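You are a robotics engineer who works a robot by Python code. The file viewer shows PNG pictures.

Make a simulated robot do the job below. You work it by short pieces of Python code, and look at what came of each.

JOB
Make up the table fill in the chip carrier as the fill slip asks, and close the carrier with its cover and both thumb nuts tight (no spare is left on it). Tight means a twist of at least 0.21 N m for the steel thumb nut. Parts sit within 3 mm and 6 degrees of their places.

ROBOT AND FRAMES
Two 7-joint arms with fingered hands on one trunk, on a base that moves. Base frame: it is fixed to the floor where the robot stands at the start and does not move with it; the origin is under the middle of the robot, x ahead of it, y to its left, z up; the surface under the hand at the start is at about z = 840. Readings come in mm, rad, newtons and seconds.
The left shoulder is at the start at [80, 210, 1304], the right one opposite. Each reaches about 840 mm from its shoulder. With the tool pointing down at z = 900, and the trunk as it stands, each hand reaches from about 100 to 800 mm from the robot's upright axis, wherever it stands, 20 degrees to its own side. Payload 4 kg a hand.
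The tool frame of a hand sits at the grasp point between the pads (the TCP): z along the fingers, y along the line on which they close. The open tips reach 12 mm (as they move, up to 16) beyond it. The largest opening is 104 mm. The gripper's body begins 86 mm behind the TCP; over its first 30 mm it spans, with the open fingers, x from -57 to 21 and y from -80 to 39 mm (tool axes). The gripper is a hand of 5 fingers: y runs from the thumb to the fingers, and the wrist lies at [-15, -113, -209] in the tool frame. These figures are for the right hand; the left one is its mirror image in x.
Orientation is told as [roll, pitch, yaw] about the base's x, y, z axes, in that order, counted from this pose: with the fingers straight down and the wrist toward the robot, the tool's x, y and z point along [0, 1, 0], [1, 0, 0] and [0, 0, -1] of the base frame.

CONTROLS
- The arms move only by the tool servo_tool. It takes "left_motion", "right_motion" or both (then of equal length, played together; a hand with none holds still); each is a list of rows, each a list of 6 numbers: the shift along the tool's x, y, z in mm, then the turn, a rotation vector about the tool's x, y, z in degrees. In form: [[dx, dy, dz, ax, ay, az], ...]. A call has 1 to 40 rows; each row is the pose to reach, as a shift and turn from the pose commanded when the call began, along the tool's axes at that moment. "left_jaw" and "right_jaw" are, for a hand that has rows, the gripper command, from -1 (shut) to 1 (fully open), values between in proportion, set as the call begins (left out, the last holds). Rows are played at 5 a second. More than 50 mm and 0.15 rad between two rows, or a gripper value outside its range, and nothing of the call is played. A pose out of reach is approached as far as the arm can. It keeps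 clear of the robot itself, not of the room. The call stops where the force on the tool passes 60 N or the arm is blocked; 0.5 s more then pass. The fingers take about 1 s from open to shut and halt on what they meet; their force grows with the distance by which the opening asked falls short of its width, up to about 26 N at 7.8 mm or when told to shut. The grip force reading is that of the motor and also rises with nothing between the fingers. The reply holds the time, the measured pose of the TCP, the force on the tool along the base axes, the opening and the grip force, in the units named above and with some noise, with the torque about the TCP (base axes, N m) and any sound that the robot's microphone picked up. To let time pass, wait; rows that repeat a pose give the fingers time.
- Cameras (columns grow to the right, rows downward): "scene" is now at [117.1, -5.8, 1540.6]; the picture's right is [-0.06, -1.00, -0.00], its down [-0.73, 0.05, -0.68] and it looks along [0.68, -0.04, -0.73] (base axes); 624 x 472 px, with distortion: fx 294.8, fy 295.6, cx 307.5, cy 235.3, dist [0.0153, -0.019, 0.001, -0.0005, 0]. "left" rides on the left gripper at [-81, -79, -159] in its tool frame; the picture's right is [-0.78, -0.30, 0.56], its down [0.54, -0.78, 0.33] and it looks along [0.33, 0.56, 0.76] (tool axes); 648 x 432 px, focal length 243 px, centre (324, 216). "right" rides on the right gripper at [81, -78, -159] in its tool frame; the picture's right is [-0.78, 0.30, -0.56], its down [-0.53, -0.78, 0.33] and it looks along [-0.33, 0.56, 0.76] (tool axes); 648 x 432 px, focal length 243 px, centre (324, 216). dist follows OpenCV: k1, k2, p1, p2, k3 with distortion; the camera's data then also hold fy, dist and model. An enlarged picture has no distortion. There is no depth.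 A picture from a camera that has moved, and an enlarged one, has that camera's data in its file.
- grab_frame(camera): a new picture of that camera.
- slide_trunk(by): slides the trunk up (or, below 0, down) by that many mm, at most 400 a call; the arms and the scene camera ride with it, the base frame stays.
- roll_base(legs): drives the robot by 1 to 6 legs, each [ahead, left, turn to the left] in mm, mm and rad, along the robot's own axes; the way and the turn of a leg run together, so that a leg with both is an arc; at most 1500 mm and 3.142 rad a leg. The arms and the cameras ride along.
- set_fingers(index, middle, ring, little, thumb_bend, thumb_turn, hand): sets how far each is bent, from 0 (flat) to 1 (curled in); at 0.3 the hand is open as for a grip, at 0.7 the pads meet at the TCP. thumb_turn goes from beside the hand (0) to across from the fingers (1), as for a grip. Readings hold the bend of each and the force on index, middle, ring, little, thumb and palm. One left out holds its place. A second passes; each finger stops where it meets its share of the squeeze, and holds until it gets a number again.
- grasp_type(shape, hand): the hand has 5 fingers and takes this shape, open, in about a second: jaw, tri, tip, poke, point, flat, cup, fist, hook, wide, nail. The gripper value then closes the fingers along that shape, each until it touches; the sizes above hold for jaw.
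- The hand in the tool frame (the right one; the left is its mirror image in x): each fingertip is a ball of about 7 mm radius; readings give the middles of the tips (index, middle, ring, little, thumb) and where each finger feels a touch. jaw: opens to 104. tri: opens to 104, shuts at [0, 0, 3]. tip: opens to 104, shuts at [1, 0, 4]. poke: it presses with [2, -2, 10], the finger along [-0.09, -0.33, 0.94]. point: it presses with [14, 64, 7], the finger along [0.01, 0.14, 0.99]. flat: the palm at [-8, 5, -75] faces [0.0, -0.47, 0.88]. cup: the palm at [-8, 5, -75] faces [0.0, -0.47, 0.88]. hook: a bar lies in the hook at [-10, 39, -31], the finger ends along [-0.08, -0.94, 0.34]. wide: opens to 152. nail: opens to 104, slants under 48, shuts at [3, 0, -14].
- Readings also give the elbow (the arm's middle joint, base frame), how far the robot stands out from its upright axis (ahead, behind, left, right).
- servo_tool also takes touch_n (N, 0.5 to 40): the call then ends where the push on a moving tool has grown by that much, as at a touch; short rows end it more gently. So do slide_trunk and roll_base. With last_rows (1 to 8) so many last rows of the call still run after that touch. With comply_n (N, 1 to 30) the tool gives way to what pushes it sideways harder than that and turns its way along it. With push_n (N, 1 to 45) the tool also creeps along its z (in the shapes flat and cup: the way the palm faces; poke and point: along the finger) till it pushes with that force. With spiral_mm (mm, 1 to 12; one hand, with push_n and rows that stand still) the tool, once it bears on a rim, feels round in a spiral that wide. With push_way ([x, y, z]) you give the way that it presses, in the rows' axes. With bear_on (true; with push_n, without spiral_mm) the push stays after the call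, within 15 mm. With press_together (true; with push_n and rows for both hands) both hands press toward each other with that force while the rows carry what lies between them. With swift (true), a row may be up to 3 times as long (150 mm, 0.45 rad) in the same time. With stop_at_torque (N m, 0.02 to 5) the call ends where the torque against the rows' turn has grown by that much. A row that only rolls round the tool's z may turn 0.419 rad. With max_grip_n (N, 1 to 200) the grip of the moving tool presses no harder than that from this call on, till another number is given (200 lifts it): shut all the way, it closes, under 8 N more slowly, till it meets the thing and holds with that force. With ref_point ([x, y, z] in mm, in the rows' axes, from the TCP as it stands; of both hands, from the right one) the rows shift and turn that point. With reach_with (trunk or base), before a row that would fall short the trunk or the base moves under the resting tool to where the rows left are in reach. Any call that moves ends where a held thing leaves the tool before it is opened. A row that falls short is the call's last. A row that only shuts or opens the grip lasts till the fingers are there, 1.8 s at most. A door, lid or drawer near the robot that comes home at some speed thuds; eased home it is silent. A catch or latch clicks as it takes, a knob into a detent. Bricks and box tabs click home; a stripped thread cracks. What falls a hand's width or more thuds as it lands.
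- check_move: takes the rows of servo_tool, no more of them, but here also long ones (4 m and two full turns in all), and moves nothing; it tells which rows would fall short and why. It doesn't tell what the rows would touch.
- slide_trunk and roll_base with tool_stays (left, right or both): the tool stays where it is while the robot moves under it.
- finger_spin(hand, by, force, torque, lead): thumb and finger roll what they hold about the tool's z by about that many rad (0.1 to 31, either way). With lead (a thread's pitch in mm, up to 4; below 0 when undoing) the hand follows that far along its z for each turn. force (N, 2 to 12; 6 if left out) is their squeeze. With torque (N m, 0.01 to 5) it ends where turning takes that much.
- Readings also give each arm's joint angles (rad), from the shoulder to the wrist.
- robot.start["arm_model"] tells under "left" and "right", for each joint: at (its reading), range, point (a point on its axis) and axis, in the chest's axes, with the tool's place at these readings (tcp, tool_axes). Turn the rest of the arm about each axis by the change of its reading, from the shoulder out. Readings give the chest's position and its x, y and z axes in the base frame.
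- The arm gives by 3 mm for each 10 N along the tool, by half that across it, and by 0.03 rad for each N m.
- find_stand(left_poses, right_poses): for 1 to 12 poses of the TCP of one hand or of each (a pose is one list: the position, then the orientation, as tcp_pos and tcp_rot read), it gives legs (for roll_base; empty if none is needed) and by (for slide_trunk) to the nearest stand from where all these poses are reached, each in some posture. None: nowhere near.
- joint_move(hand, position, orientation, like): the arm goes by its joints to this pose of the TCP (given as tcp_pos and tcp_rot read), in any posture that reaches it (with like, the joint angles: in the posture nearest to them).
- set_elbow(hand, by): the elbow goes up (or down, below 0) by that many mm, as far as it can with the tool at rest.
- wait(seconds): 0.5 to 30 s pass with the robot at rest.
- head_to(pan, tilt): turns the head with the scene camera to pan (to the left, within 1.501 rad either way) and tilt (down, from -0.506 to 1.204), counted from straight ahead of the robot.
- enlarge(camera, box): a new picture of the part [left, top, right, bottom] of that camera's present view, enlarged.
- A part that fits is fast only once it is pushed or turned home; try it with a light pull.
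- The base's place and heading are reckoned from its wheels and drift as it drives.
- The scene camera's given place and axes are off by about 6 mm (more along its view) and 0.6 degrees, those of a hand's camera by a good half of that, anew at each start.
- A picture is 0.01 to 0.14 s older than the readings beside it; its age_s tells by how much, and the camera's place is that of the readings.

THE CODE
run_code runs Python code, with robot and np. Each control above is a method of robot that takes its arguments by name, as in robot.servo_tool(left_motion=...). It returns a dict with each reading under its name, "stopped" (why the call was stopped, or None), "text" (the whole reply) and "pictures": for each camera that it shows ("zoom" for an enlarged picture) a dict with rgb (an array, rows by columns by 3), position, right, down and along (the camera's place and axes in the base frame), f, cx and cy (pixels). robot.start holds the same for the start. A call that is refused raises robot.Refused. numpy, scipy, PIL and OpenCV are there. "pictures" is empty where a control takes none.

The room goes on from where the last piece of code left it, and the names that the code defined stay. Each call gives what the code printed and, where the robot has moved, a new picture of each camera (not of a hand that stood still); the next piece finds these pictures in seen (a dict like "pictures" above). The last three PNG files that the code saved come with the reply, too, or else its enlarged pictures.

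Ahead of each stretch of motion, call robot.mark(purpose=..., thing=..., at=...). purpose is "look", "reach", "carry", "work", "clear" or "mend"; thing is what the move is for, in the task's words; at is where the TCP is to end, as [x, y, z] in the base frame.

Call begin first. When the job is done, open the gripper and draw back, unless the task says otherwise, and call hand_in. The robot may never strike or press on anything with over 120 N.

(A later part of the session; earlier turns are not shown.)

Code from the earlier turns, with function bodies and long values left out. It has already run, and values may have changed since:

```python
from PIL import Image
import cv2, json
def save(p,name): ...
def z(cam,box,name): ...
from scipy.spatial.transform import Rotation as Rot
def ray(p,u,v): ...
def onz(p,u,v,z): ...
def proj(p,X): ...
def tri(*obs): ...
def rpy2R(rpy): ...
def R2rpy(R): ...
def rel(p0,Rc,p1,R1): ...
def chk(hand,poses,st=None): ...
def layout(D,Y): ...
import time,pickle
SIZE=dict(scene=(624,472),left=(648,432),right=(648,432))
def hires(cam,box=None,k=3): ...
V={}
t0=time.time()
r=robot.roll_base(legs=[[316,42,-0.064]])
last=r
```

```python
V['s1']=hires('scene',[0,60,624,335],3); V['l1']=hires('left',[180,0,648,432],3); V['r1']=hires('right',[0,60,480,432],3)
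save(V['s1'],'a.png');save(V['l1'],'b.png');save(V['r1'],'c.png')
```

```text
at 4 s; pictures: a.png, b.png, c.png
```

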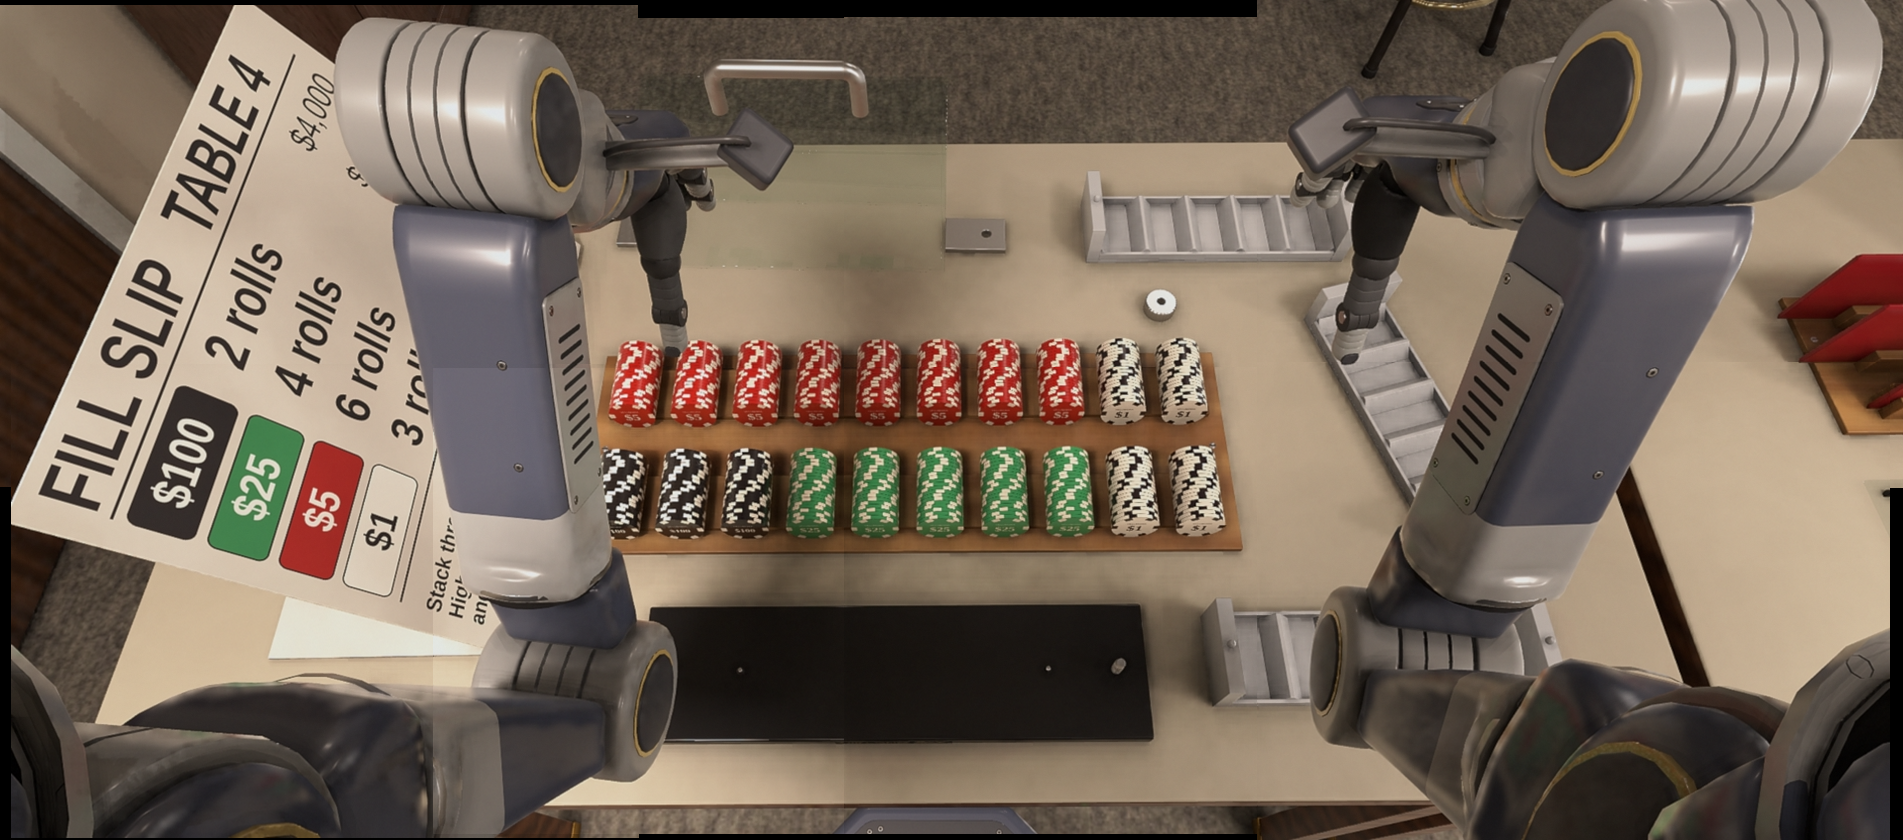

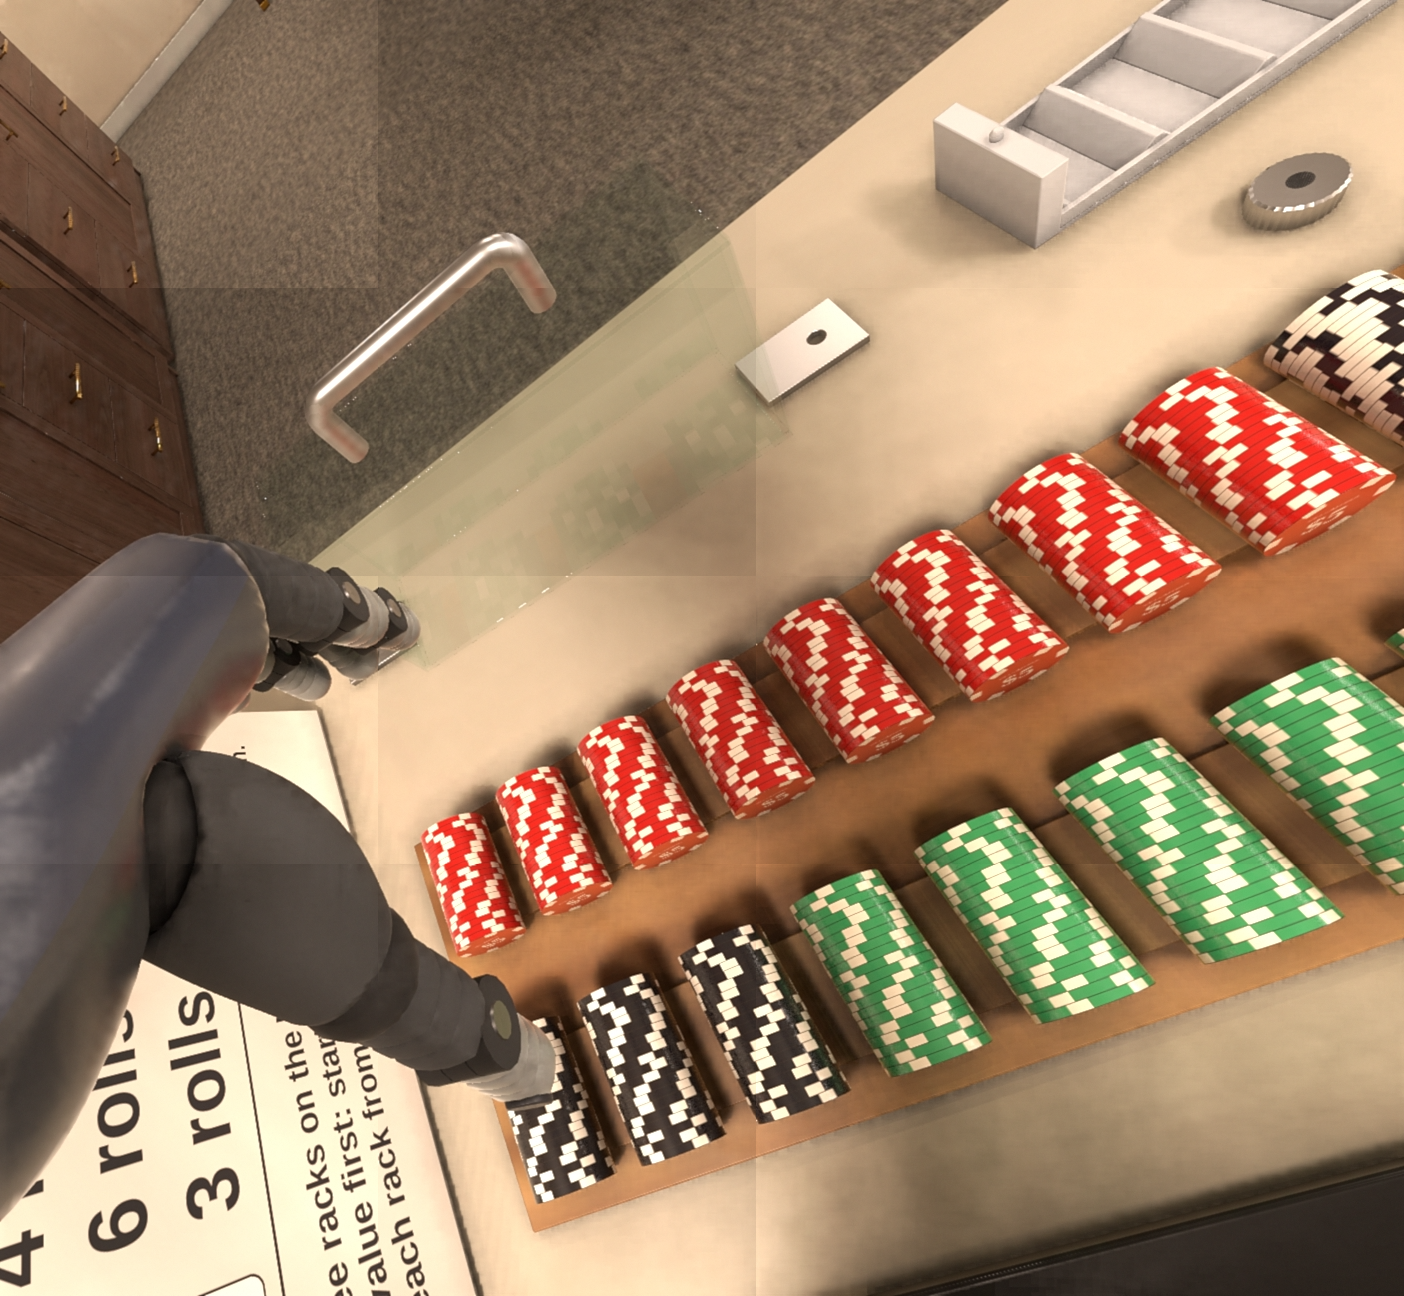

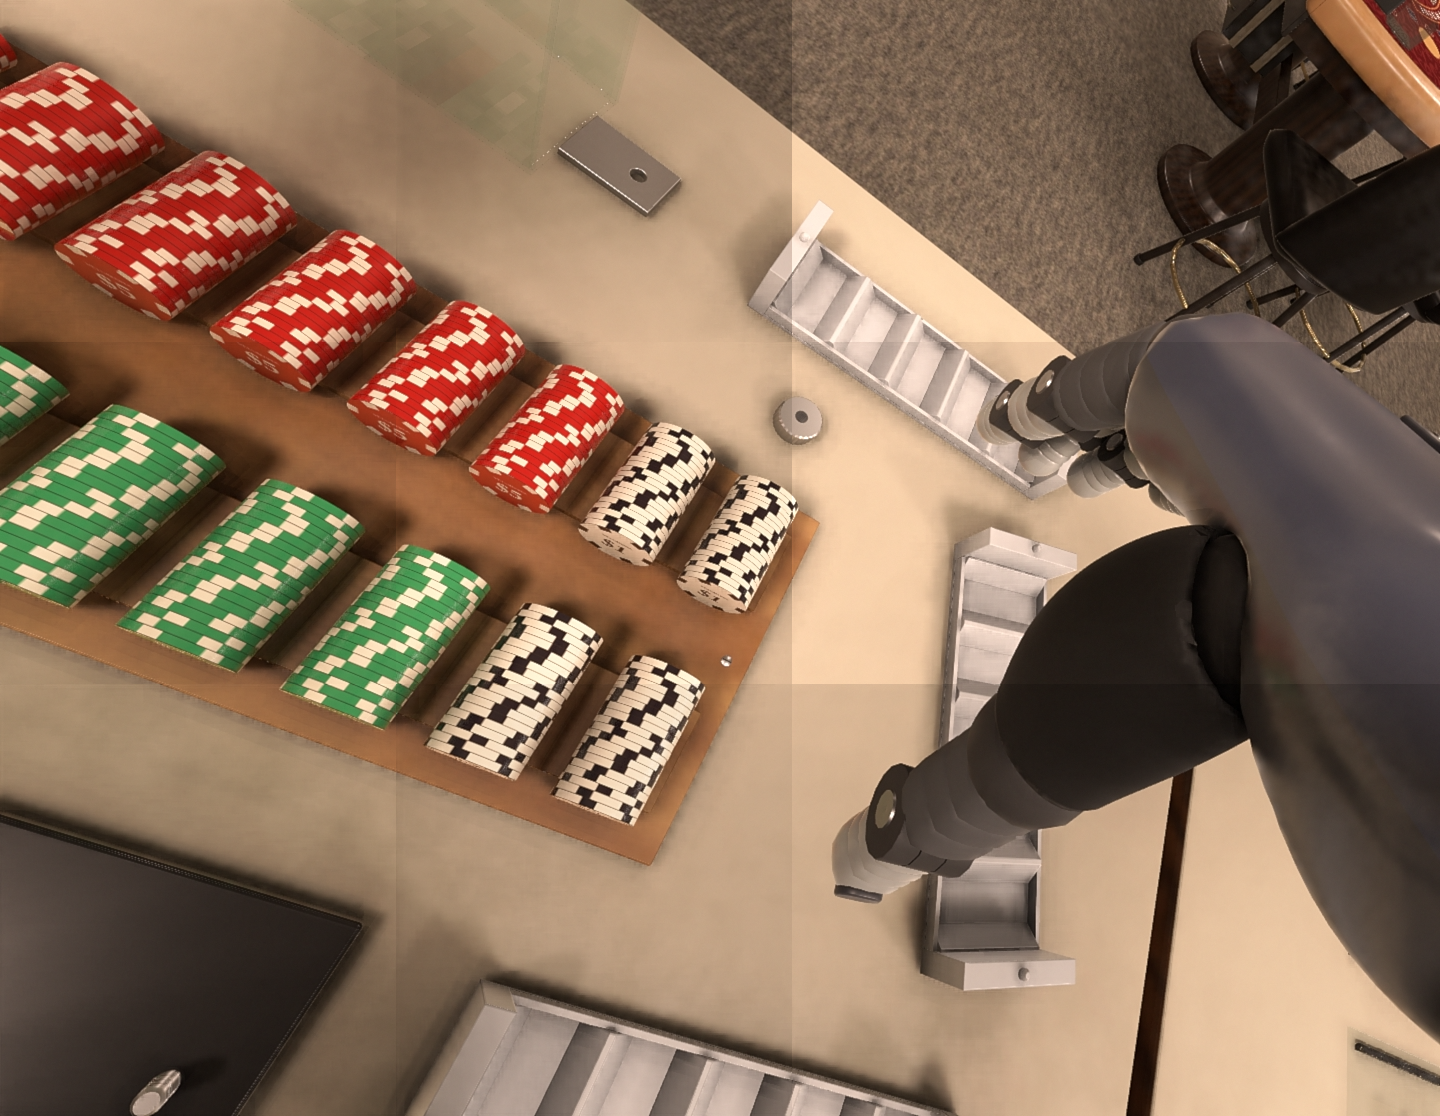

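```python
TYAW=-0.066; TO=np.array([314.0,32.5,0]); RT=Rot.from_euler('z',TYAW).as_matrix()
def toT(X): return RT.T@(np.array(X,float)-TO)
def toB(X): return RT@np.array(X,float)+TO
def picT(p):
    q=dict(p); q['position']=toT(p['position'])
    for a in ('right','down','along'): q[a]=RT.T@np.array(p[a],float)
    return q
VT={k:picT(v) for k,v in V.items()}
print({k:v['rgb'].shape for k,v in V.items()})
g=robot.grab_frame(camera='right'); print(list(g.keys()))
def pose(hand,st=None):
    st=st or last
    return toT(st[hand+'_tcp_pos']), RT.T@rpy2R(st[hand+'_tcp_rot'])
def Ry(yaw=0,pitch=0,roll=0): return rpy2R([roll,pitch,yaw])
def path(p0,R0_,wps,v=42.,w=0.13,blend=40.,n=None,acc=18.):
    """wps: list of (pos,R). Smooth path with rounded corners, eased ends. Returns list of (pos,R)."""
    P=[np.array(p0,float)]+[np.array(a[0],float) for a in wps]; Rs=[R0_]+[a[1] for a in wps]
    Q=[Rot.from_matrix(R0_.T@R).as_rotvec() for R in Rs]
    X=[np.r_[p,q*v/w] for p,q in zip(P,Q)]
    pts=[X[0]]
    for i in range(1,len(X)-1):
        a,b,c=X[i-1],X[i],X[i+1]; la,lc=np.linalg.norm(b-a),np.linalg.norm(c-b)
        bl=wps[i-1][2] if len(wps[i-1])>2 else blend
        if la<1e-6 or lc<1e-6: continue
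        s=b+(a-b)/la*min(bl,la*(0.5 if i>1 else 0.9)); e=b+(c-b)/lc*min(bl,lc*(0.5 if i<len(X)-2 else 0.9))
        for t in np.linspace(0,1,12): pts.append((1-t)**2*s+2*t*(1-t)*b+t*t*e)
    pts.append(X[-1]); pts=np.array(pts)
    d=np.diff(pts,axis=0); ds=np.maximum(np.linalg.norm(d[:,:3],axis=1),np.linalg.norm(d[:,3:],axis=1))+1e-9
    s=np.r_[0,np.cumsum(ds)]; L=s[-1]
    def prof(N):
        k=np.arange(N); u=np.minimum(np.minimum((k+0.8)*acc,(N-k-0.5)*acc),v); return u
    N=1
    while prof(N).sum()<L: N+=1
    if n: N=max(N,n)
    u=prof(N); ss=np.cumsum(u)/u.sum()*L
    out=[]
    for x in ss:
        y=np.array([np.interp(x,s,pts[:,j]) for j in range(6)])
        out.append((y[:3],R0_@Rot.from_rotvec(y[3:]*w/v).as_matrix()))
    return out
def rows_for(hand,wps,**k):
    p0,Rc=pose(hand); return [[float(x) for x in rel(p0,Rc,p,R)] for p,R in path(p0,Rc,wps,**k)]
def show(r,hands=('left','right')):
    print('t=%.1f'%r['clock'],'stopped:',r['stopped'])
    known=set(robot.start.keys())
    for h in hands:
        p,R=pose(h,r)
        print(' ',h,'T',p.round(1),'rpy°',np.degrees(R2rpy(R)).round(2),'F',np.array(r[h+'_wrist_force']),'M',np.array(r[h+'_ft_torque']),'open',r[h+'_opening'],'grip',r[h+'_grip_force'],'ff',r[h+'_finger forces'],'elbow',toT(r[h+'_elbow']).round(0))
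    for ln in r['text'].split('\n'):
        if ln.split(':')[0] not in known and not ln.startswith('at '): print('  >',ln)
def go(left=None,right=None,pk={},check=True,quiet=False,**kw):
    global last
    a={}
    hs=[h for h,wp in (('left',left),('right',right)) if wp is not None]; W=dict(left=left,right=right)
    n=max(len(rows_for(h,W[h],**pk)) for h in hs)
    for h in hs: a[h+'_motion']=rows_for(h,W[h],**{**pk,'n':n})
    if check:
        c=robot.check_move(**a)
        if 'every row is in reach' not in c['text'] or 'fall short' in c['text']: print(c['text']); raise RuntimeError('short')
    last=robot.servo_tool(**a,**kw)
    if not quiet: show(last,hs)
    return last
def mark(purpose,thing,atT): robot.mark(purpose=purpose,thing=thing,at=[float(x) for x in toB(atT)])
def jaw(mm): return float(np.clip(mm/52.-1,-1,1))
s1=VT['s1']
print('rackA pins',onz(s1,1232,643,893),onz(s1,1548,638,893),'bot',onz(s1,1215,707,840))
print('base pins',onz(s1,740,670,854),onz(s1,1048,668,854),'stud',onz(s1,1116,668,852))
print('corners',[onz(s1,u,v,852) for u,v in [(651,606),(1140,604),(1153,739)]])
print('rolls',[onz(s1,u,v,880).round(0) for u,v in [(685,485),(749,485),(812,485),(1198,485),(635,376),(1182,376)]])
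print('slip',onz(VT['l1'],320,711,842),onz(VT['l1'],478,1290,842))
```

```text
{'s0': (699, 1520, 3), 'l0': (900, 1554, 3), 'r0': (900, 1290, 3), 's1': (840, 1903, 3), 'l1': (1296, 1404, 3), 'r1': (1116, 1440, 3)}
['stopped', 'text', 'taken', 'pictures']
rackA pins [ 288.28 -223.15  893.  ] [ 291.06 -457.16  893.  ] bot [ 253.04 -221.36  840.  ]
base pins [280.29 146.61 854.  ] [280.81 -91.67 854.  ] stud [ 281.12 -144.73  852.  ]
corners [array([333.72, 222.73, 852.  ]), array([ 333.64, -168.6 ,  852.  ]), array([ 226.25, -167.67,  852.  ])]
rolls [array([428., 199., 880.]), array([428., 147., 880.]), array([427.,  95., 880.]), array([ 426., -219.,  880.]), array([534., 254., 880.]), array([ 532., -219.,  880.])]
slip [703.82 351.71 842.  ] [354.61 348.92 842.  ]
at 4 s; pictures: none, as the robot has not moved
```

```python
mark('reach','first rack',[290,-340,935])
last=robot.grasp_type(shape='tri',hand='right'); print(last['right_fingertips'],last['right_bend'])
last=robot.grasp_type(shape='tri',hand='left'); print(last['left_fingertips'],last['left_bend'])
go(right=[([290,-340,935],Ry(0))],left=[([320,270,1010],Ry(0))])
print(last['text'])
```

```text
[[9.1, 58.3, 3.7], [-9.0, 59.0, 3.8], [-24.8, -7.9, -50.1], [-36.5, -8.7, -54.1], [0.2, -59.4, 2.3]] [0.31, 0.3, 0.92, 0.92, 0.3, 0.97]
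[[-9.1, 58.0, 3.3], [9.0, 59.3, 3.6], [24.6, -6.6, -51.6], [35.7, -9.1, -54.6], [0.1, -58.8, 2.4]] [0.31, 0.3, 0.92, 0.92, 0.3, 0.97]
t=8.1 stopped: None
  left T [ 319.2  271.  1010.8] rpy° [-0.   -0.11 -0.29] F [-0.3  0.   0.3] M [ 0.01  0.   -0.02] open 101.9 grip 0.1 ff [0.1, 0.0, 0.0, 0.0, 0.0, 0.0] elbow [  15.  181. 1013.]
  right T [ 289.3 -341.6  934.3] rpy° [ 0.17  0.   -0.17] F [0.5 0.1 0.9] M [0. 0. 0.] open 101.8 grip 0.2 ff [0.0, 0.0, 0.1, 0.1, 0.0, 0.0] elbow [  10. -137. 1021.]
  > left joints allow a turn about the tool's z of: [0.524, -1.047]
  > right joints allow a turn about the tool's z of: [0.349, -0.698]
clock: 8.1
left_tcp_pos: [650.4, 281.9, 1010.8]
left_tcp_rot: [0.0, -0.002, -0.071]
left_wrist_force: [-0.3, 0.0, 0.3]
left_ft_torque: [0.01, 0.0, -0.02]
left_opening: 101.9
left_grip_force: 0.1
left_shape: tri
left_bend: [0.31, 0.3, 0.95, 0.96, 0.3, 0.97]
left_finger forces: [0.1, 0.0, 0.0, 0.0, 0.0, 0.0]
left_fingertips: [[-9.1, 58.0, 3.3], [9.0, 59.3, 3.6], [25.7, -8.1, -54.7], [35.4, -8.9, -61.4], [-0.5, -60.0, 1.6]]
left_joint angles: [0.284, -0.176, 0.26, 2.442, 0.356, -1.682, -0.38]
left_elbow: [340.7, 212.4, 1012.7]
right_tcp_pos: [580.1, -327.4, 934.3]
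right_tcp_rot: [0.003, 0.0, -0.069]
right_wrist_force: [0.5, 0.1, 0.9]
right_ft_torque: [0.0, 0.0, 0.0]
right_opening: 101.8
right_grip_force: 0.2
right_shape: tri
right_bend: [0.31, 0.3, 0.95, 0.96, 0.3, 0.97]
right_finger forces: [0.0, 0.0, 0.1, 0.1, 0.0, 0.0]
right_fingertips: [[9.1, 58.3, 3.7], [-9.0, 59.0, 3.8], [-25.0, -6.6, -54.8], [-36.7, -7.9, -61.6], [-0.1, -59.5, 1.8]]
right_joint angles: [0.808, -0.279, 0.141, 2.203, 0.548, -1.513, -0.852]
right_elbow: [314.5, -104.4, 1021.1]
left joints allow a turn about the tool's z of: [0.524, -1.047]
right joints allow a turn about the tool's z of: [0.349, -0.698]
trunk travel left (down, up): [-679.0, 161.0]
robot x, y, heading: [314.0, 32.5, -0.073]
stands out: [394.0, 270.0, 336.0, 404.0]
chest position: [315.1, 31.5, 1304.1]
chest axes: [[0.9976, -0.0699, -0.0008], [0.0699, 0.9976, 0.0], [0.0008, -0.0001, 1.0]]
head pan, tilt: [0.0, 1.15]
at 8 s; pictures: scene, right, left
```

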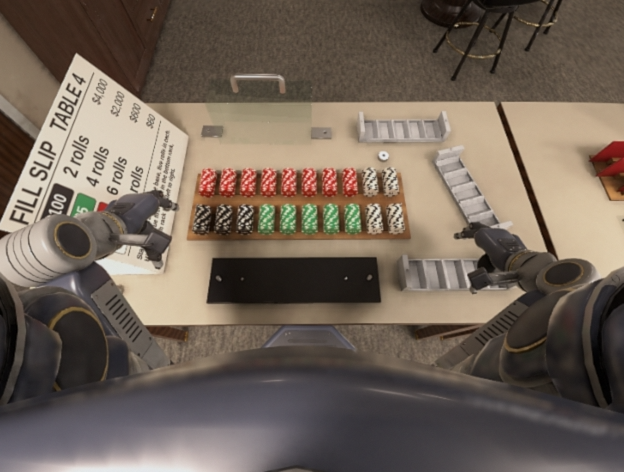

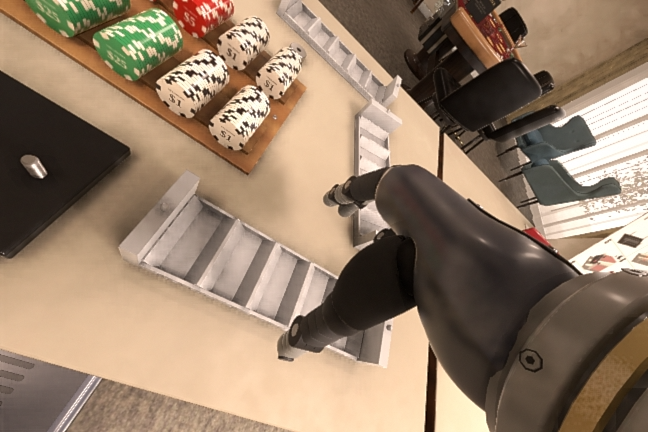

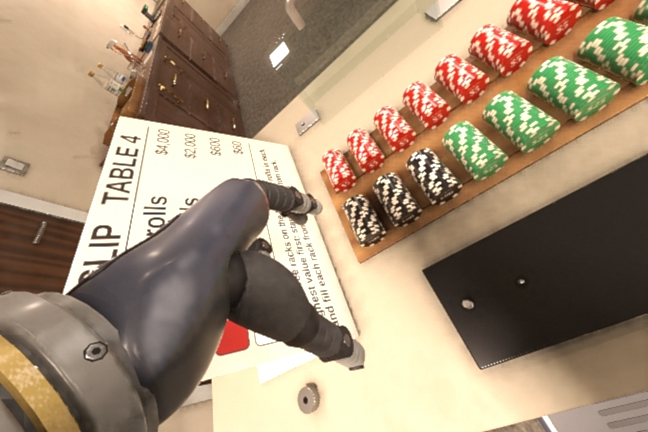

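```python
def cap(name,cam,box=None,k=3):
    V[name]=hires(cam,box,k); VT[name]=picT(V[name]); return VT[name]
save(cap('s2','scene',[60,60,560,335]),'a.png')
save(cap('l2','left',[220,0,648,432]),'b.png')
save(cap('r2','right',[0,0,430,400]),'c.png')
```

```text
at 8 s; pictures: a.png, b.png, c.png
```

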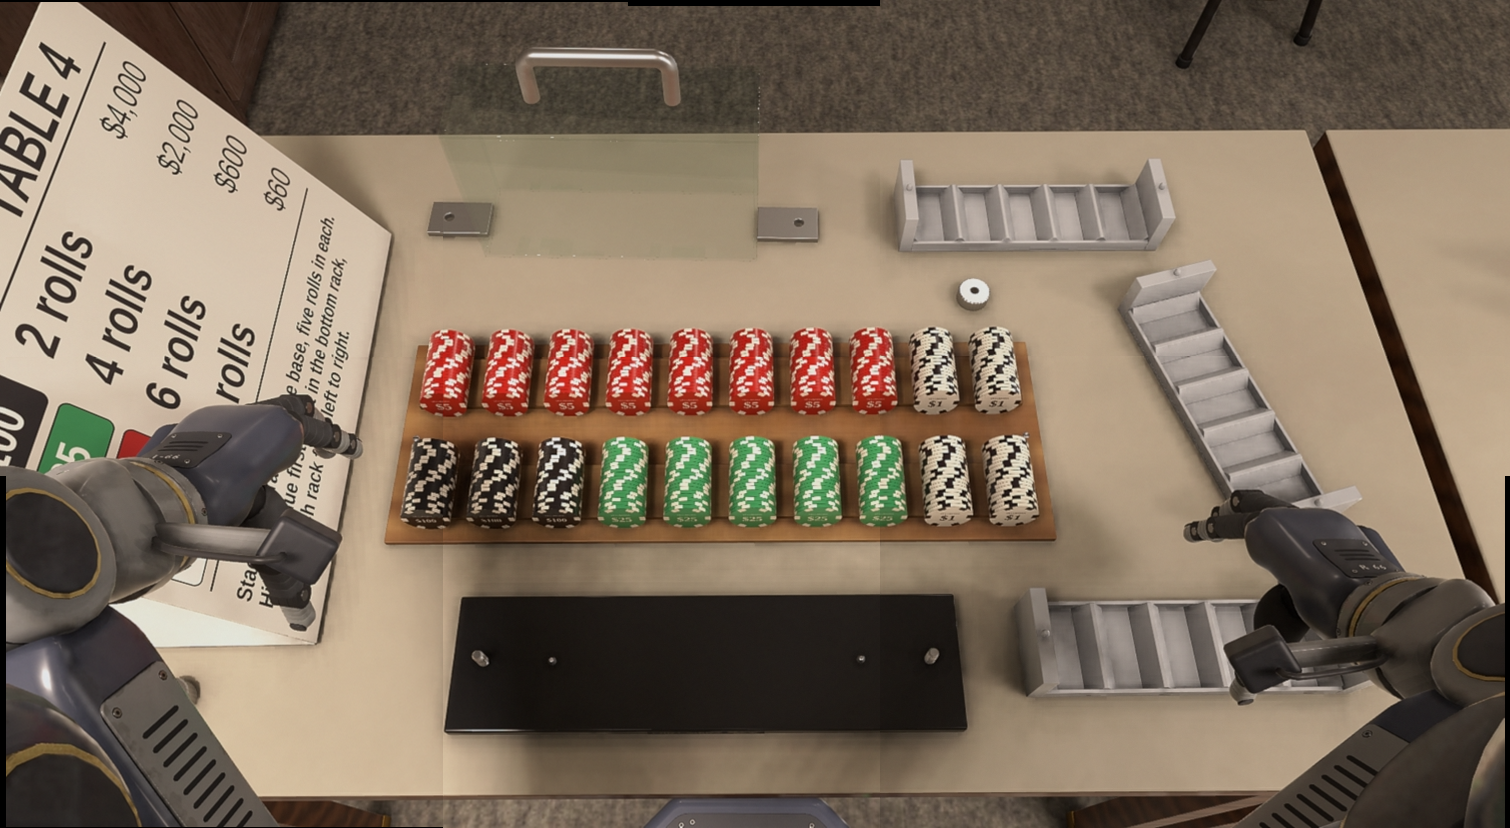

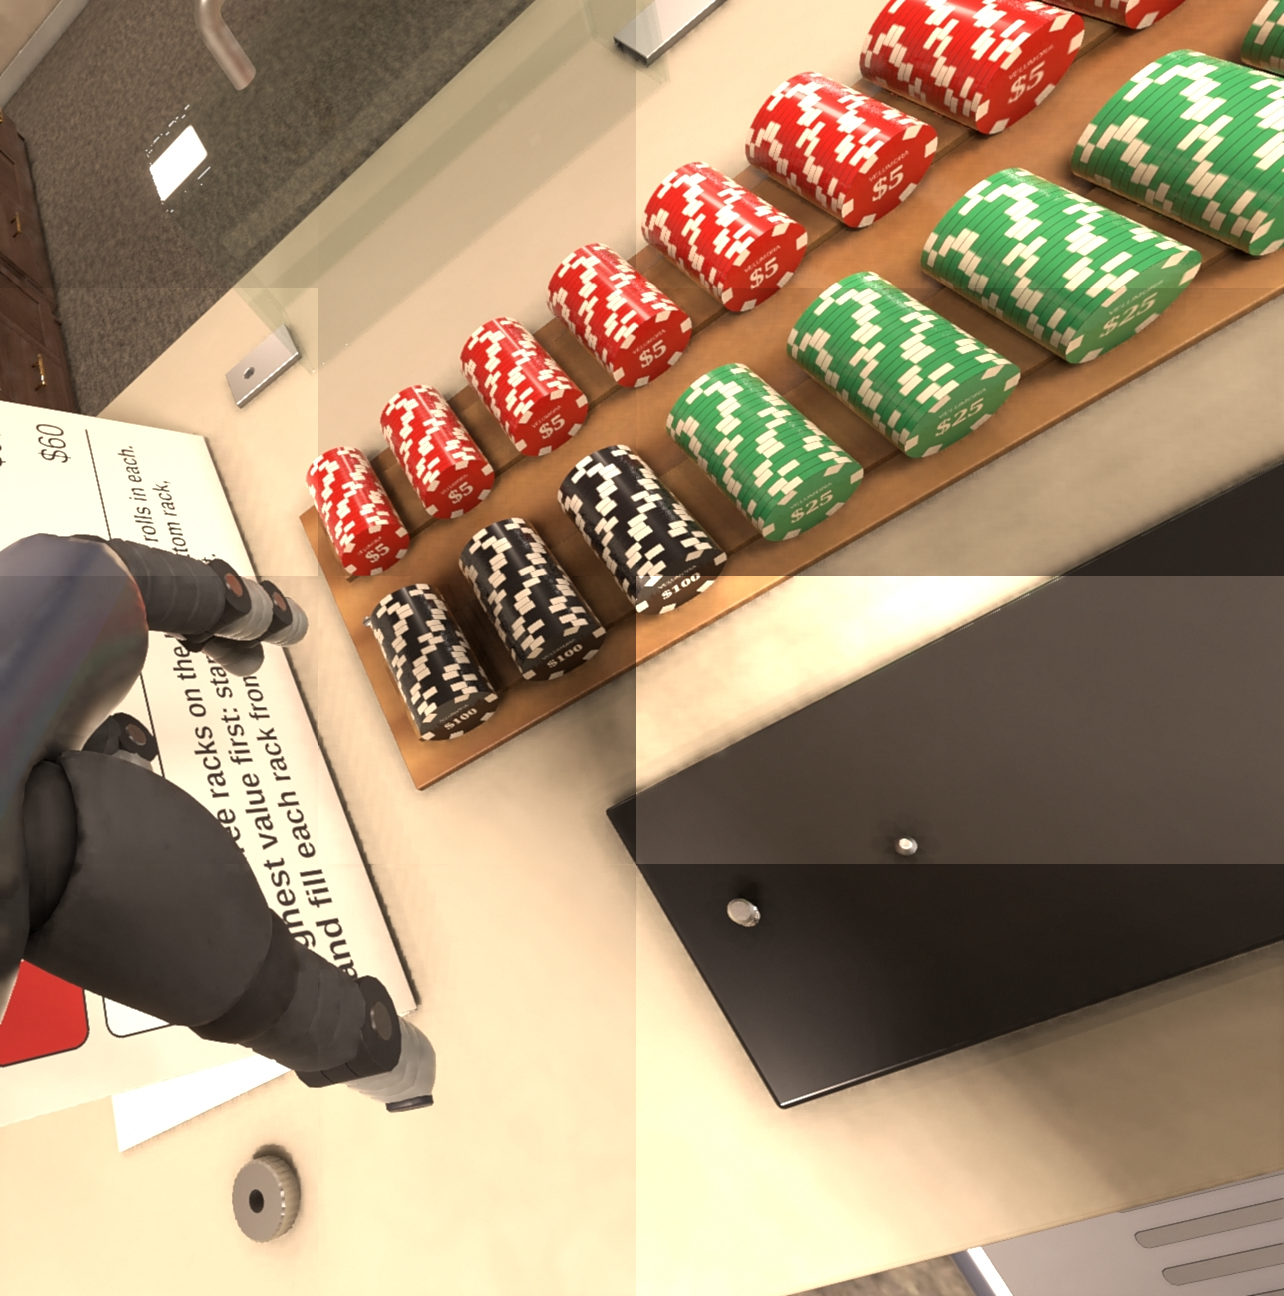

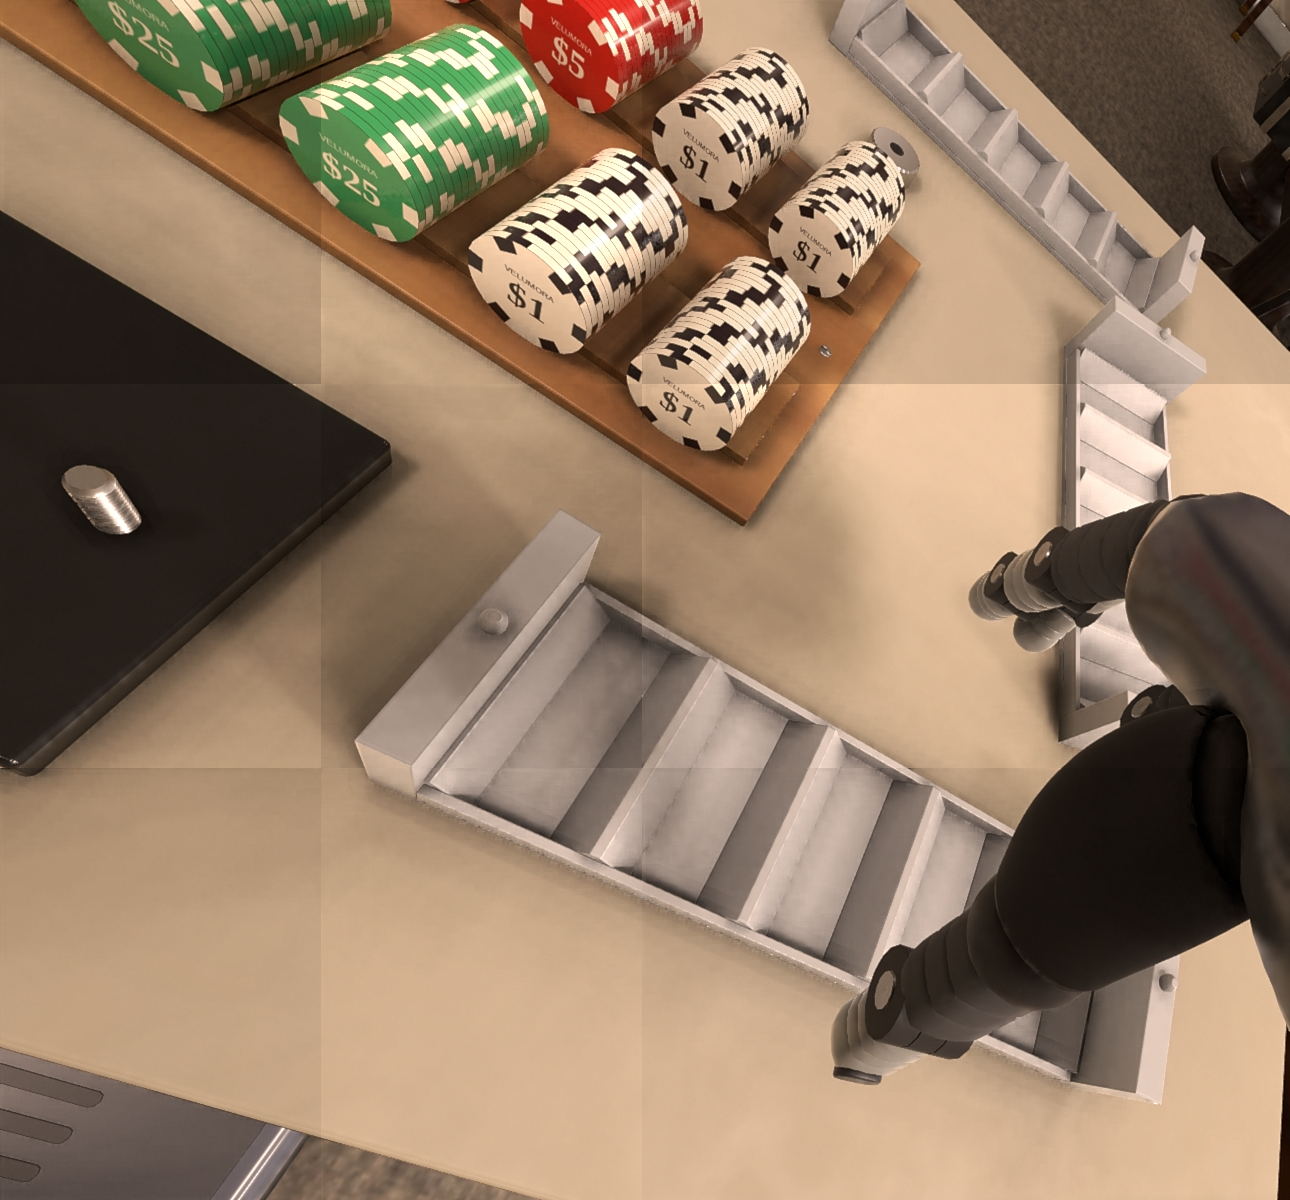

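```python
from scipy.optimize import least_squares
OBS={
'trNR':dict(s0=(1075,445),s1=(1242,548),s2=(1055,539),r1=(652,863),r2=(745,521)),
'trFR':dict(s0=(1066,298),s1=(1212,353),s2=(1026,342),r1=(819,522),r2=(919,262)),
'trNL':dict(s0=(508,420),s2=(385,541),l1=(534,1230),l2=(418,787)),
'trFL':dict(s1=(607,356),s2=(418,346),l1=(415,846),l2=(300,516)),
'tabR':dict(s0=(877,199),s1=(986,233),s2=(799,222),l1=(816,337),r1=(638,175)),
'tabL':dict(s0=(576,181),s2=(449,216),l2=(248,373)),
'nutR':dict(s0=(1024,256),s1=(1161,301),s2=(974,291),l1=(1300,180),r1=(801,416),r2=(896,149)),
'B_FL':dict(s0=(968,145),s1=(1087,172),s2=(900,160),l1=(934,120),r1=(821,201)),
'B_FL2':dict(s0=(979,146),s1=(1099,172),s2=(912,160),l1=(956,103),r1=(832,211)),
'pinBR':dict(s0=(1195,174),s2=(1162,187),r2=(1195,256)),
'pinCF':dict(s0=(1201,240),s2=(1177,271),r1=(1036,548),r2=(1166,332)),
'pinAL':dict(s0=(1054,497),s1=(1232,643),s2=(1046,633),r2=(492,619)),
'pinAR':dict(s0=(1326,509),s1=(1548,638),r2=(1168,982)),
'A_FL':dict(s0=(1043,466),s1=(1216,599),s2=(1029,589),r2=(562,511)),
'A_FL2':dict(s1=(1230,599),s2=(1044,589),r2=(600,535)),
'A_NL':dict(s2=(1042,682),r2=(356,741)),
'A_NL2':dict(s2=(1058,682),r2=(412,765)),
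'bpL':dict(s0=(641,507),s1=(740,670),s2=(552,660),l2=(906,845)),
'stR':dict(s2=(933,654),r2=(86,479),r1=(148,1102)),
'stL':dict(s2=(478,656),l2=(741,911)),
'bFL':dict(s0=(568,461),s2=(462,597),l2=(607,811)),
'bFR':dict(s0=(983,479),s2=(953,595),r1=(361,925),r2=(389,442)),
}
def sheet(items,name,h=14,k=5,cols=12):
    tiles=[]
    for lab,view,(u,v) in items:
        im=cv2.warpAffine(VT[view]['rgb'],np.array([[k,0,-(u-h)*k],[0,k,-(v-h)*k]],float),(2*h*k,2*h*k),flags=cv2.INTER_CUBIC)
        c=h*k
        for a,b in (((c-12,c),(c-3,c)),((c+3,c),(c+12,c)),((c,c-12),(c,c-3)),((c,c+3),(c,c+12))): cv2.line(im,a,b,(0,255,255),1)
        cv2.putText(im,lab+' '+view,(2,12),0,0.42,(255,0,255),1); tiles.append(im)
    while len(tiles)%cols: tiles.append(np.zeros_like(tiles[0]))
    Image.fromarray(np.vstack([np.hstack(tiles[i:i+cols]) for i in range(0,len(tiles),cols)])).save(name)
sheet([(n,v,uv) for n,o in OBS.items() for v,uv in o.items()],'a.png')
CAMS=dict(s='scene',l='left',r='right')
CAL={c:np.zeros(6) for c in 'slr'}
def fix(p,c,cal=None,odo=None):
    d=(cal or CAL)[c]; M=np.stack([p['right'],p['down'],p['along']],1)
    u,_,vt=np.linalg.svd(M); M=u@vt
    pos=np.array(p['position'])+M@d[:3]; M=M@Rot.from_rotvec(d[3:]/1000).as_matrix()
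    if odo is not None:
        Rz=Rot.from_rotvec(odo[3:]/1000).as_matrix(); pos=Rz@pos+odo[:3]; M=Rz@M
    q=dict(p); q.update(position=pos,right=M[:,0],down=M[:,1],along=M[:,2]); return q
def BA(OBS,verbose=True):
    global CAL,PTS,VOFF
    names=list(OBS); views=sorted({v for o in OBS.values() for v in o})
    X0=np.array([tri(*[(fix(VT[v],v[0]),*uv) for v,uv in OBS[n].items()])[0] for n in names])
    nv=len(views)
    def unpack(x): return {c:x[6*i:6*i+6] for i,c in enumerate('slr')},x[18:21],x[21:21+6*nv].reshape(nv,6),x[21+6*nv:].reshape(-1,3)
    def cams(x):
        cal,od,vo,X=unpack(x); o6=np.array([od[0],od[1],0,0,0,od[2]])
        return {v:fix(VT[v],v[0],{v[0]:cal[v[0]]+vo[i]},o6 if v[1:]=='0' else None) for i,v in enumerate(views)}
    idx={v:[(i,OBS[n][v]) for i,n in enumerate(names) if v in OBS[n]] for v in views}
    def res(x,raw=False):
        cal,od,vo,X=unpack(x); C=cams(x); r=[]
        for v in views:
            r.append((proj(C[v],X[[i for i,_ in idx[v]]])-np.array([uv for _,uv in idx[v]]))/(C[v]['f']/730.))
        if raw: return r
        pr=[cal['s']/np.array([4,4,7,7,7,7]),cal['l']/np.array([2.3,2.3,4,4,4,4]),cal['r']/np.array([2.3,2.3,4,4,4,4]),od/np.array([8,8,15]),(vo/np.array([.3,.3,.3,.8,.8,.8])).ravel()]
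        return np.concatenate([a.ravel()/0.9 for a in r]+pr)
    x=least_squares(res,np.r_[np.concatenate([CAL[c] for c in 'slr']),np.zeros(3+6*nv),X0.ravel()],loss='soft_l1',f_scale=2.)
    cal,od,vo,X=unpack(x.x); CAL={c:cal[c].copy() for c in cal}; PTS=dict(zip(names,X)); VOFF=dict(zip(views,vo))
    sd=np.sqrt(np.diag(np.linalg.inv(x.jac.T@x.jac)))
    if verbose:
        for i,c in enumerate('slr'): print(c,CAL[c].round(1),'±',sd[6*i:6*i+6].round(1))
        print('odo',od.round(1))
        rr=res(x.x,True)
        for v,a in zip(views,rr): print(v,'rms %.2f'%np.sqrt((a**2).mean()),vo[views.index(v)].round(1),[(names[idx[v][j][0]],a[j].round(1)) for j in range(len(a)) if np.abs(a[j]).max()>2])
        for j,n in enumerate(names): print(n,PTS[n].round(1),sd[21+6*nv+3*j:21+6*nv+3*j+3].round(1))
BA(OBS)
```

```text
s [ -3.3   0.2 -16.9  -9.2   0.1  -2.4] ± [2.4 2.2 2.9 2.3 2.9 2.1]
l [-0.1 -2.2  2.2  2.4  0.4 -2.6] ± [1.9 1.9 2.7 3.  3.1 2.2]
r [-1.   1.9  0.8 -3.1 -2.1 -2.6] ± [1.9 1.9 2.7 2.2 3.  2.1]
odo [ 0.2 -0.3 -1.7]
l1 rms 0.26 [ 0.1  0.  -0.  -0.   0.2 -0.1] []
l2 rms 0.20 [-0.1 -0.1  0.   0.1 -0.2 -0. ] []
r1 rms 0.56 [ 0.   0.1 -0.2 -0.3 -0.   0. ] []
r2 rms 0.36 [-0.  -0.1  0.2  0.2 -0.  -0.1] []
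s0 rms 0.65 [ 0.  -0.  -0.1  0.2  0.  -0. ] []
s1 rms 0.47 [-0.   0.1  0.  -0.2  0.1  0.1] []
s2 rms 0.49 [-0.  -0.   0.1 -0.1 -0.1 -0.1] []
trNR [ 375.5 -260.   849.1] [2.3 2.  2.8]
trFR [ 571.5 -258.5  851.7] [2.5 2.2 2.8]
trNL [374.1 302.3 847.2] [2.5 2.1 3. ]
trFL [573.6 304.2 844.5] [2.7 2.3 3.2]
tabR [715.6 -53.4 849.9] [2.9 2.2 3.2]
tabL [730.4 297.1 843.9] [5.  2.8 4.5]
nutR [ 626.4 -215.9  857.1] [2.4 2.2 2.7]
B_FL [ 759.7 -151.8  886.2] [3.  2.3 3.1]
B_FL2 [ 757.5 -162.1  887.9] [2.9 2.3 3. ]
pinBR [ 719.6 -396.3  892.3] [3.6 2.6 3.1]
pinCF [ 617.9 -390.   893. ] [2.6 2.3 2.9]
pinAL [ 279.3 -224.5  893.8] [2.2 1.9 2.9]
pinAR [ 281.5 -463.   895. ] [2.4 3.1 3.5]
A_FL [ 317.5 -218.8  887.9] [2.3 2.  2.9]
A_FL2 [ 317.  -230.2  888.6] [2.3 2.  3. ]
A_NL [ 242.8 -218.9  887.7] [2.2 2.  3.2]
A_NL2 [ 243.1 -230.7  887.9] [2.2 1.9 3.3]
bpL [268.9 151.4 858.4] [2.2 1.9 3.2]
stR [ 269.5 -142.9  875.6] [2.2 1.9 2.7]
stL [269.  205.4 871. ] [2.3 2.  4.7]
bFL [322.2 229.3 853.6] [2.4 2.1 3.8]
bFR [ 323.5 -167.   856.5] [2.2 2.  2.7]
at 8 s; pictures: a.png
```

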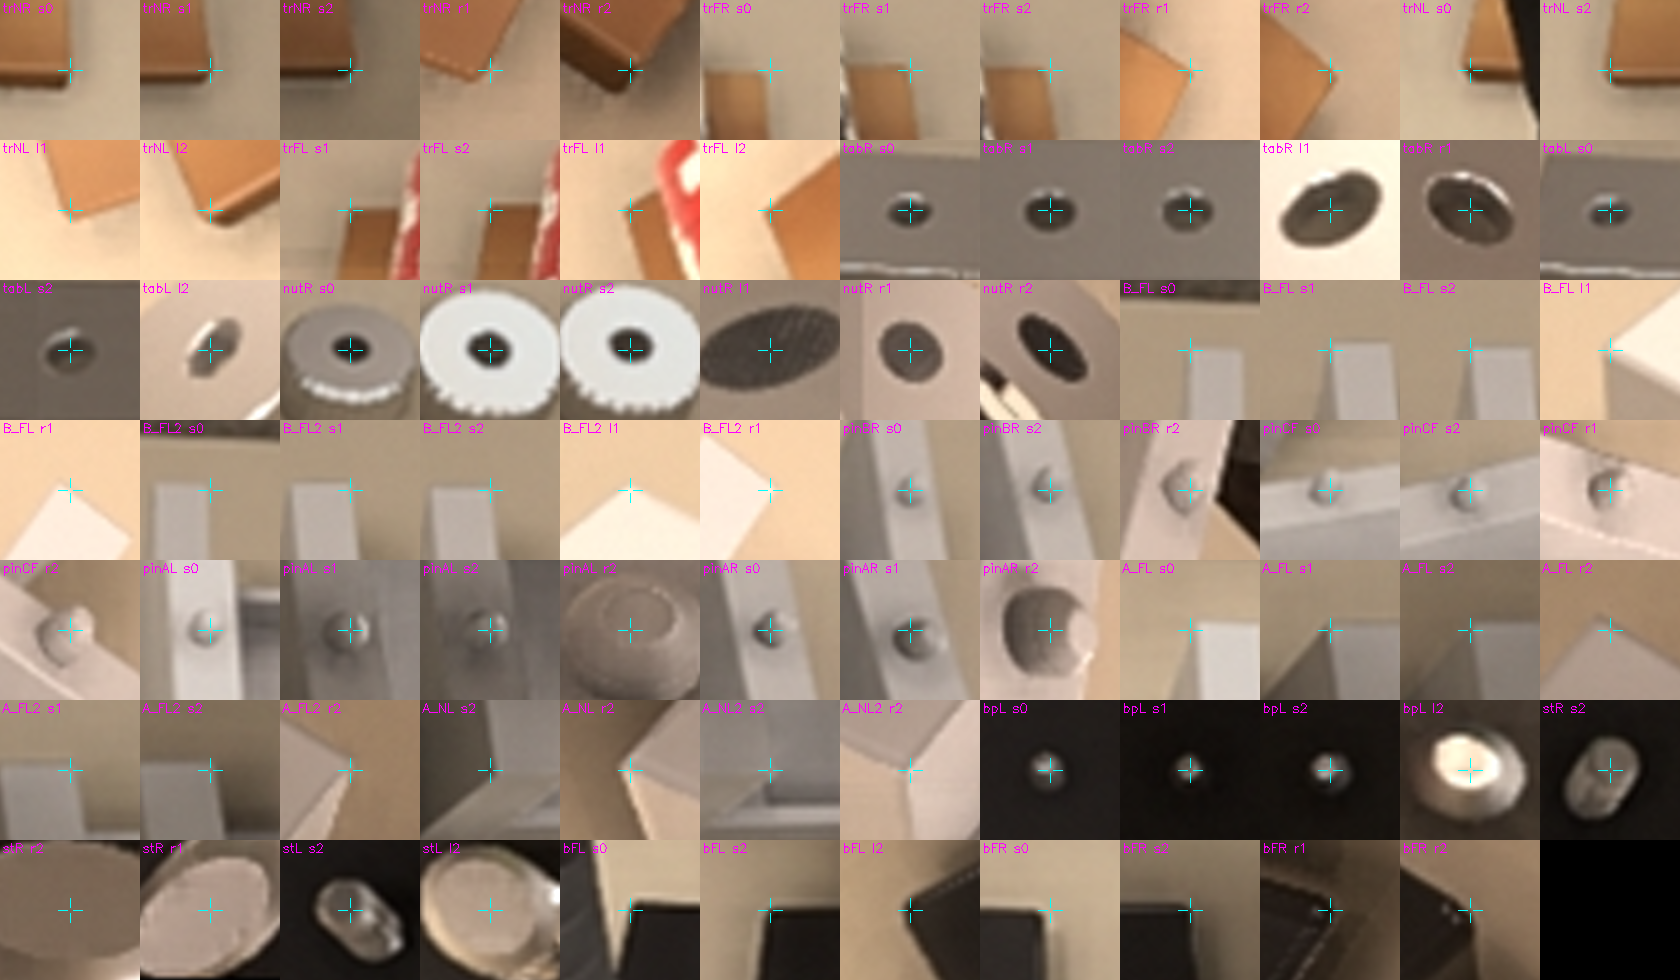

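```python
import inspect
LEVEL=[['trNR','trFR','trNL','trFL'],['A_FL','A_FL2','A_NL','A_NL2','B_FL','B_FL2'],['pinAL','pinAR','pinBR','pinCF'],['bFL','bFR'],['stL','stR'],['tabL','tabR']]
EXTRA=[]   # functions (P,C)->residual array
def BA(OBS,verbose=True,showpts=True):
    global CAL,PTS,VOFF,ODO
    names=list(OBS); views=sorted({v for o in OBS.values() for v in o})
    X0=np.array([PTS[n] if n in PTS else tri(*[(fix(VT[v],v[0]),*uv) for v,uv in OBS[n].items()])[0] for n in names])
    nv=len(views)
    def unpack(x): return {c:x[6*i:6*i+6] for i,c in enumerate('slr')},x[18:21],x[21:21+6*nv].reshape(nv,6),x[21+6*nv:].reshape(-1,3)
    def cams(x):
        cal,od,vo,X=unpack(x); o6=np.array([od[0],od[1],0,0,0,od[2]])
        return {v:fix(VT[v],v[0],{v[0]:cal[v[0]]+vo[i]},o6 if v[1:]=='0' else None) for i,v in enumerate(views)}
    idx={v:[(i,OBS[n][v]) for i,n in enumerate(names) if v in OBS[n]] for v in views}
    def res(x,raw=False):
        cal,od,vo,X=unpack(x); C=cams(x); r=[]; P=dict(zip(names,X))
        for v in views:
            r.append((proj(C[v],X[[i for i,_ in idx[v]]])-np.array([uv for _,uv in idx[v]]))/(C[v]['f']/730.))
        if raw: return r
        pr=[cal['s']/np.array([4,4,9,7,7,7]),cal['l']/np.array([2.3,2.3,4,4,4,4]),cal['r']/np.array([2.3,2.3,4,4,4,4]),od/np.array([8,8,15]),(vo/np.array([.3,.3,.3,.8,.8,.8])).ravel()]
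        for g in LEVEL:
            zz=np.array([P[n][2] for n in g if n in P]); pr.append((zz-zz.mean())/(0.8 if g[0].startswith('pin') else 0.2))
        for f in EXTRA: pr.append(np.atleast_1d(f(P,C)))
        return np.concatenate([a.ravel()/0.9 for a in r]+pr)
    x=least_squares(res,np.r_[np.concatenate([CAL[c] for c in 'slr']),np.zeros(3+6*nv),X0.ravel()],loss='soft_l1',f_scale=2.)
    cal,od,vo,X=unpack(x.x); CAL={c:cal[c].copy() for c in cal}; PTS=dict(zip(names,X)); VOFF=dict(zip(views,vo)); ODO=od
    sd=np.sqrt(np.diag(np.linalg.inv(x.jac.T@x.jac)))
    if verbose:
        for i,c in enumerate('slr'): print(c,CAL[c].round(1),'±',sd[6*i:6*i+6].round(1))
        rr=res(x.x,True)
        for v,a in zip(views,rr): print(v,'rms %.2f'%np.sqrt((a**2).mean()),vo[views.index(v)].round(1),[(names[idx[v][j][0]],a[j].round(1)) for j in range(len(a)) if np.abs(a[j]).max()>2])
        if showpts:
            for j,n in enumerate(names): print(n,PTS[n].round(1),sd[21+6*nv+3*j:21+6*nv+3*j+3].round(1))
def C(v): return fix(VT[v],v[0],{v[0]:CAL[v[0]]+VOFF.get(v,0)})
def onpl(p,u,v,ax,val):
    o,d=ray(p,u,v); return o+d*(val-o[ax])/d[ax]
BA(OBS)
xf=PTS['A_FL'][0]; xn=PTS['A_NL'][0]
print('far wall top', onpl(C('s2'),1075,600.5,0,xf), onpl(C('r2'),589,583,0,xf), onpl(C('r2'),834,727,0,xf))
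print('near bottom', onpl(C('s2'),1031,696,0,xn), onpl(C('r2'),367,778,0,xn), onpl(C('r2'),416,796,0,xn))
p=cap('r2z','right',[120,215,228,287],6); save(p,'a.png')
p=cap('r2y','right',[150,165,258,237],6); save(p,'b.png')
```

```text
s [ -2.4  -0.5 -18.2  -9.5  -1.9  -1. ] ± [2.2 2.1 2.8 2.  2.4 2. ]
l [-0.4 -2.   0.8  3.4 -2.3 -1.7] ± [1.9 1.9 2.6 2.5 2.8 2.1]
r [-1.2  2.   1.3 -2.5 -1.9 -1.9] ± [1.9 1.9 2.6 1.8 2.7 1.9]
l1 rms 0.40 [ 0.1  0.1  0.  -0.4  0.2 -0.1] []
l2 rms 0.31 [-0.1 -0.2 -0.   0.6 -0.3  0.1] []
r1 rms 0.69 [ 0.1  0.  -0.4 -0.1  0.1  0.1] []
r2 rms 0.47 [-0.1 -0.   0.4  0.  -0.1 -0.2] []
s0 rms 0.66 [ 0.  -0.  -0.1  0.4 -0.1  0. ] []
s1 rms 0.47 [-0.   0.1  0.  -0.3  0.1  0.1] []
s2 rms 0.53 [-0.  -0.   0.1 -0.2 -0.  -0.2] []
trNR [ 375.7 -259.9  849. ] [2.2 2.  2.5]
trFR [ 573.6 -258.8  849.2] [2.3 2.2 2.5]
trNL [374.  302.9 849.1] [2.3 2.1 2.5]
trFL [571.9 303.7 849.1] [2.5 2.2 2.5]
tabR [717.  -53.2 849.1] [2.7 2.1 2.9]
tabL [726.5 296.3 849.1] [3.3 2.4 2.9]
nutR [ 626.8 -215.9  856.7] [2.4 2.2 2.6]
B_FL [ 759.3 -151.4  887.2] [2.7 2.2 2.6]
B_FL2 [ 758.8 -162.3  887.2] [2.7 2.2 2.6]
pinBR [ 719.  -396.2  892.4] [3.1 2.5 2.7]
pinCF [ 618.4 -390.2  892.5] [2.5 2.3 2.7]
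pinAL [ 279.7 -224.4  892.8] [2.1 1.9 2.7]
pinAR [ 282.1 -464.5  892.8] [2.3 2.4 2.7]
A_FL [ 317.8 -218.8  887.2] [2.1 1.9 2.6]
A_FL2 [ 317.6 -230.1  887.2] [2.1 1.9 2.6]
A_NL [ 243.  -218.9  887.2] [2.1 1.9 2.6]
A_NL2 [ 243.3 -230.6  887.2] [2.1 1.9 2.6]
bpL [268.7 152.  860. ] [2.2 1.9 3. ]
stR [ 269.9 -142.7  874.6] [2.1 1.9 2.6]
stL [268.7 205.7 874.6] [2.2 1.9 2.6]
bFL [322.  229.8 855.7] [2.2 2.  2.6]
bFR [ 324.  -166.9  855.7] [2.1 1.9 2.6]
far wall top [ 317.79 -264.71  856.83] [ 317.79 -231.9   855.75] [ 317.79 -323.72  856.32]
near bottom [ 242.99 -222.87  845.19] [ 242.99 -217.91  842.37] [ 242.99 -230.76  849.08]
at 8 s; pictures: a.png, b.png
```

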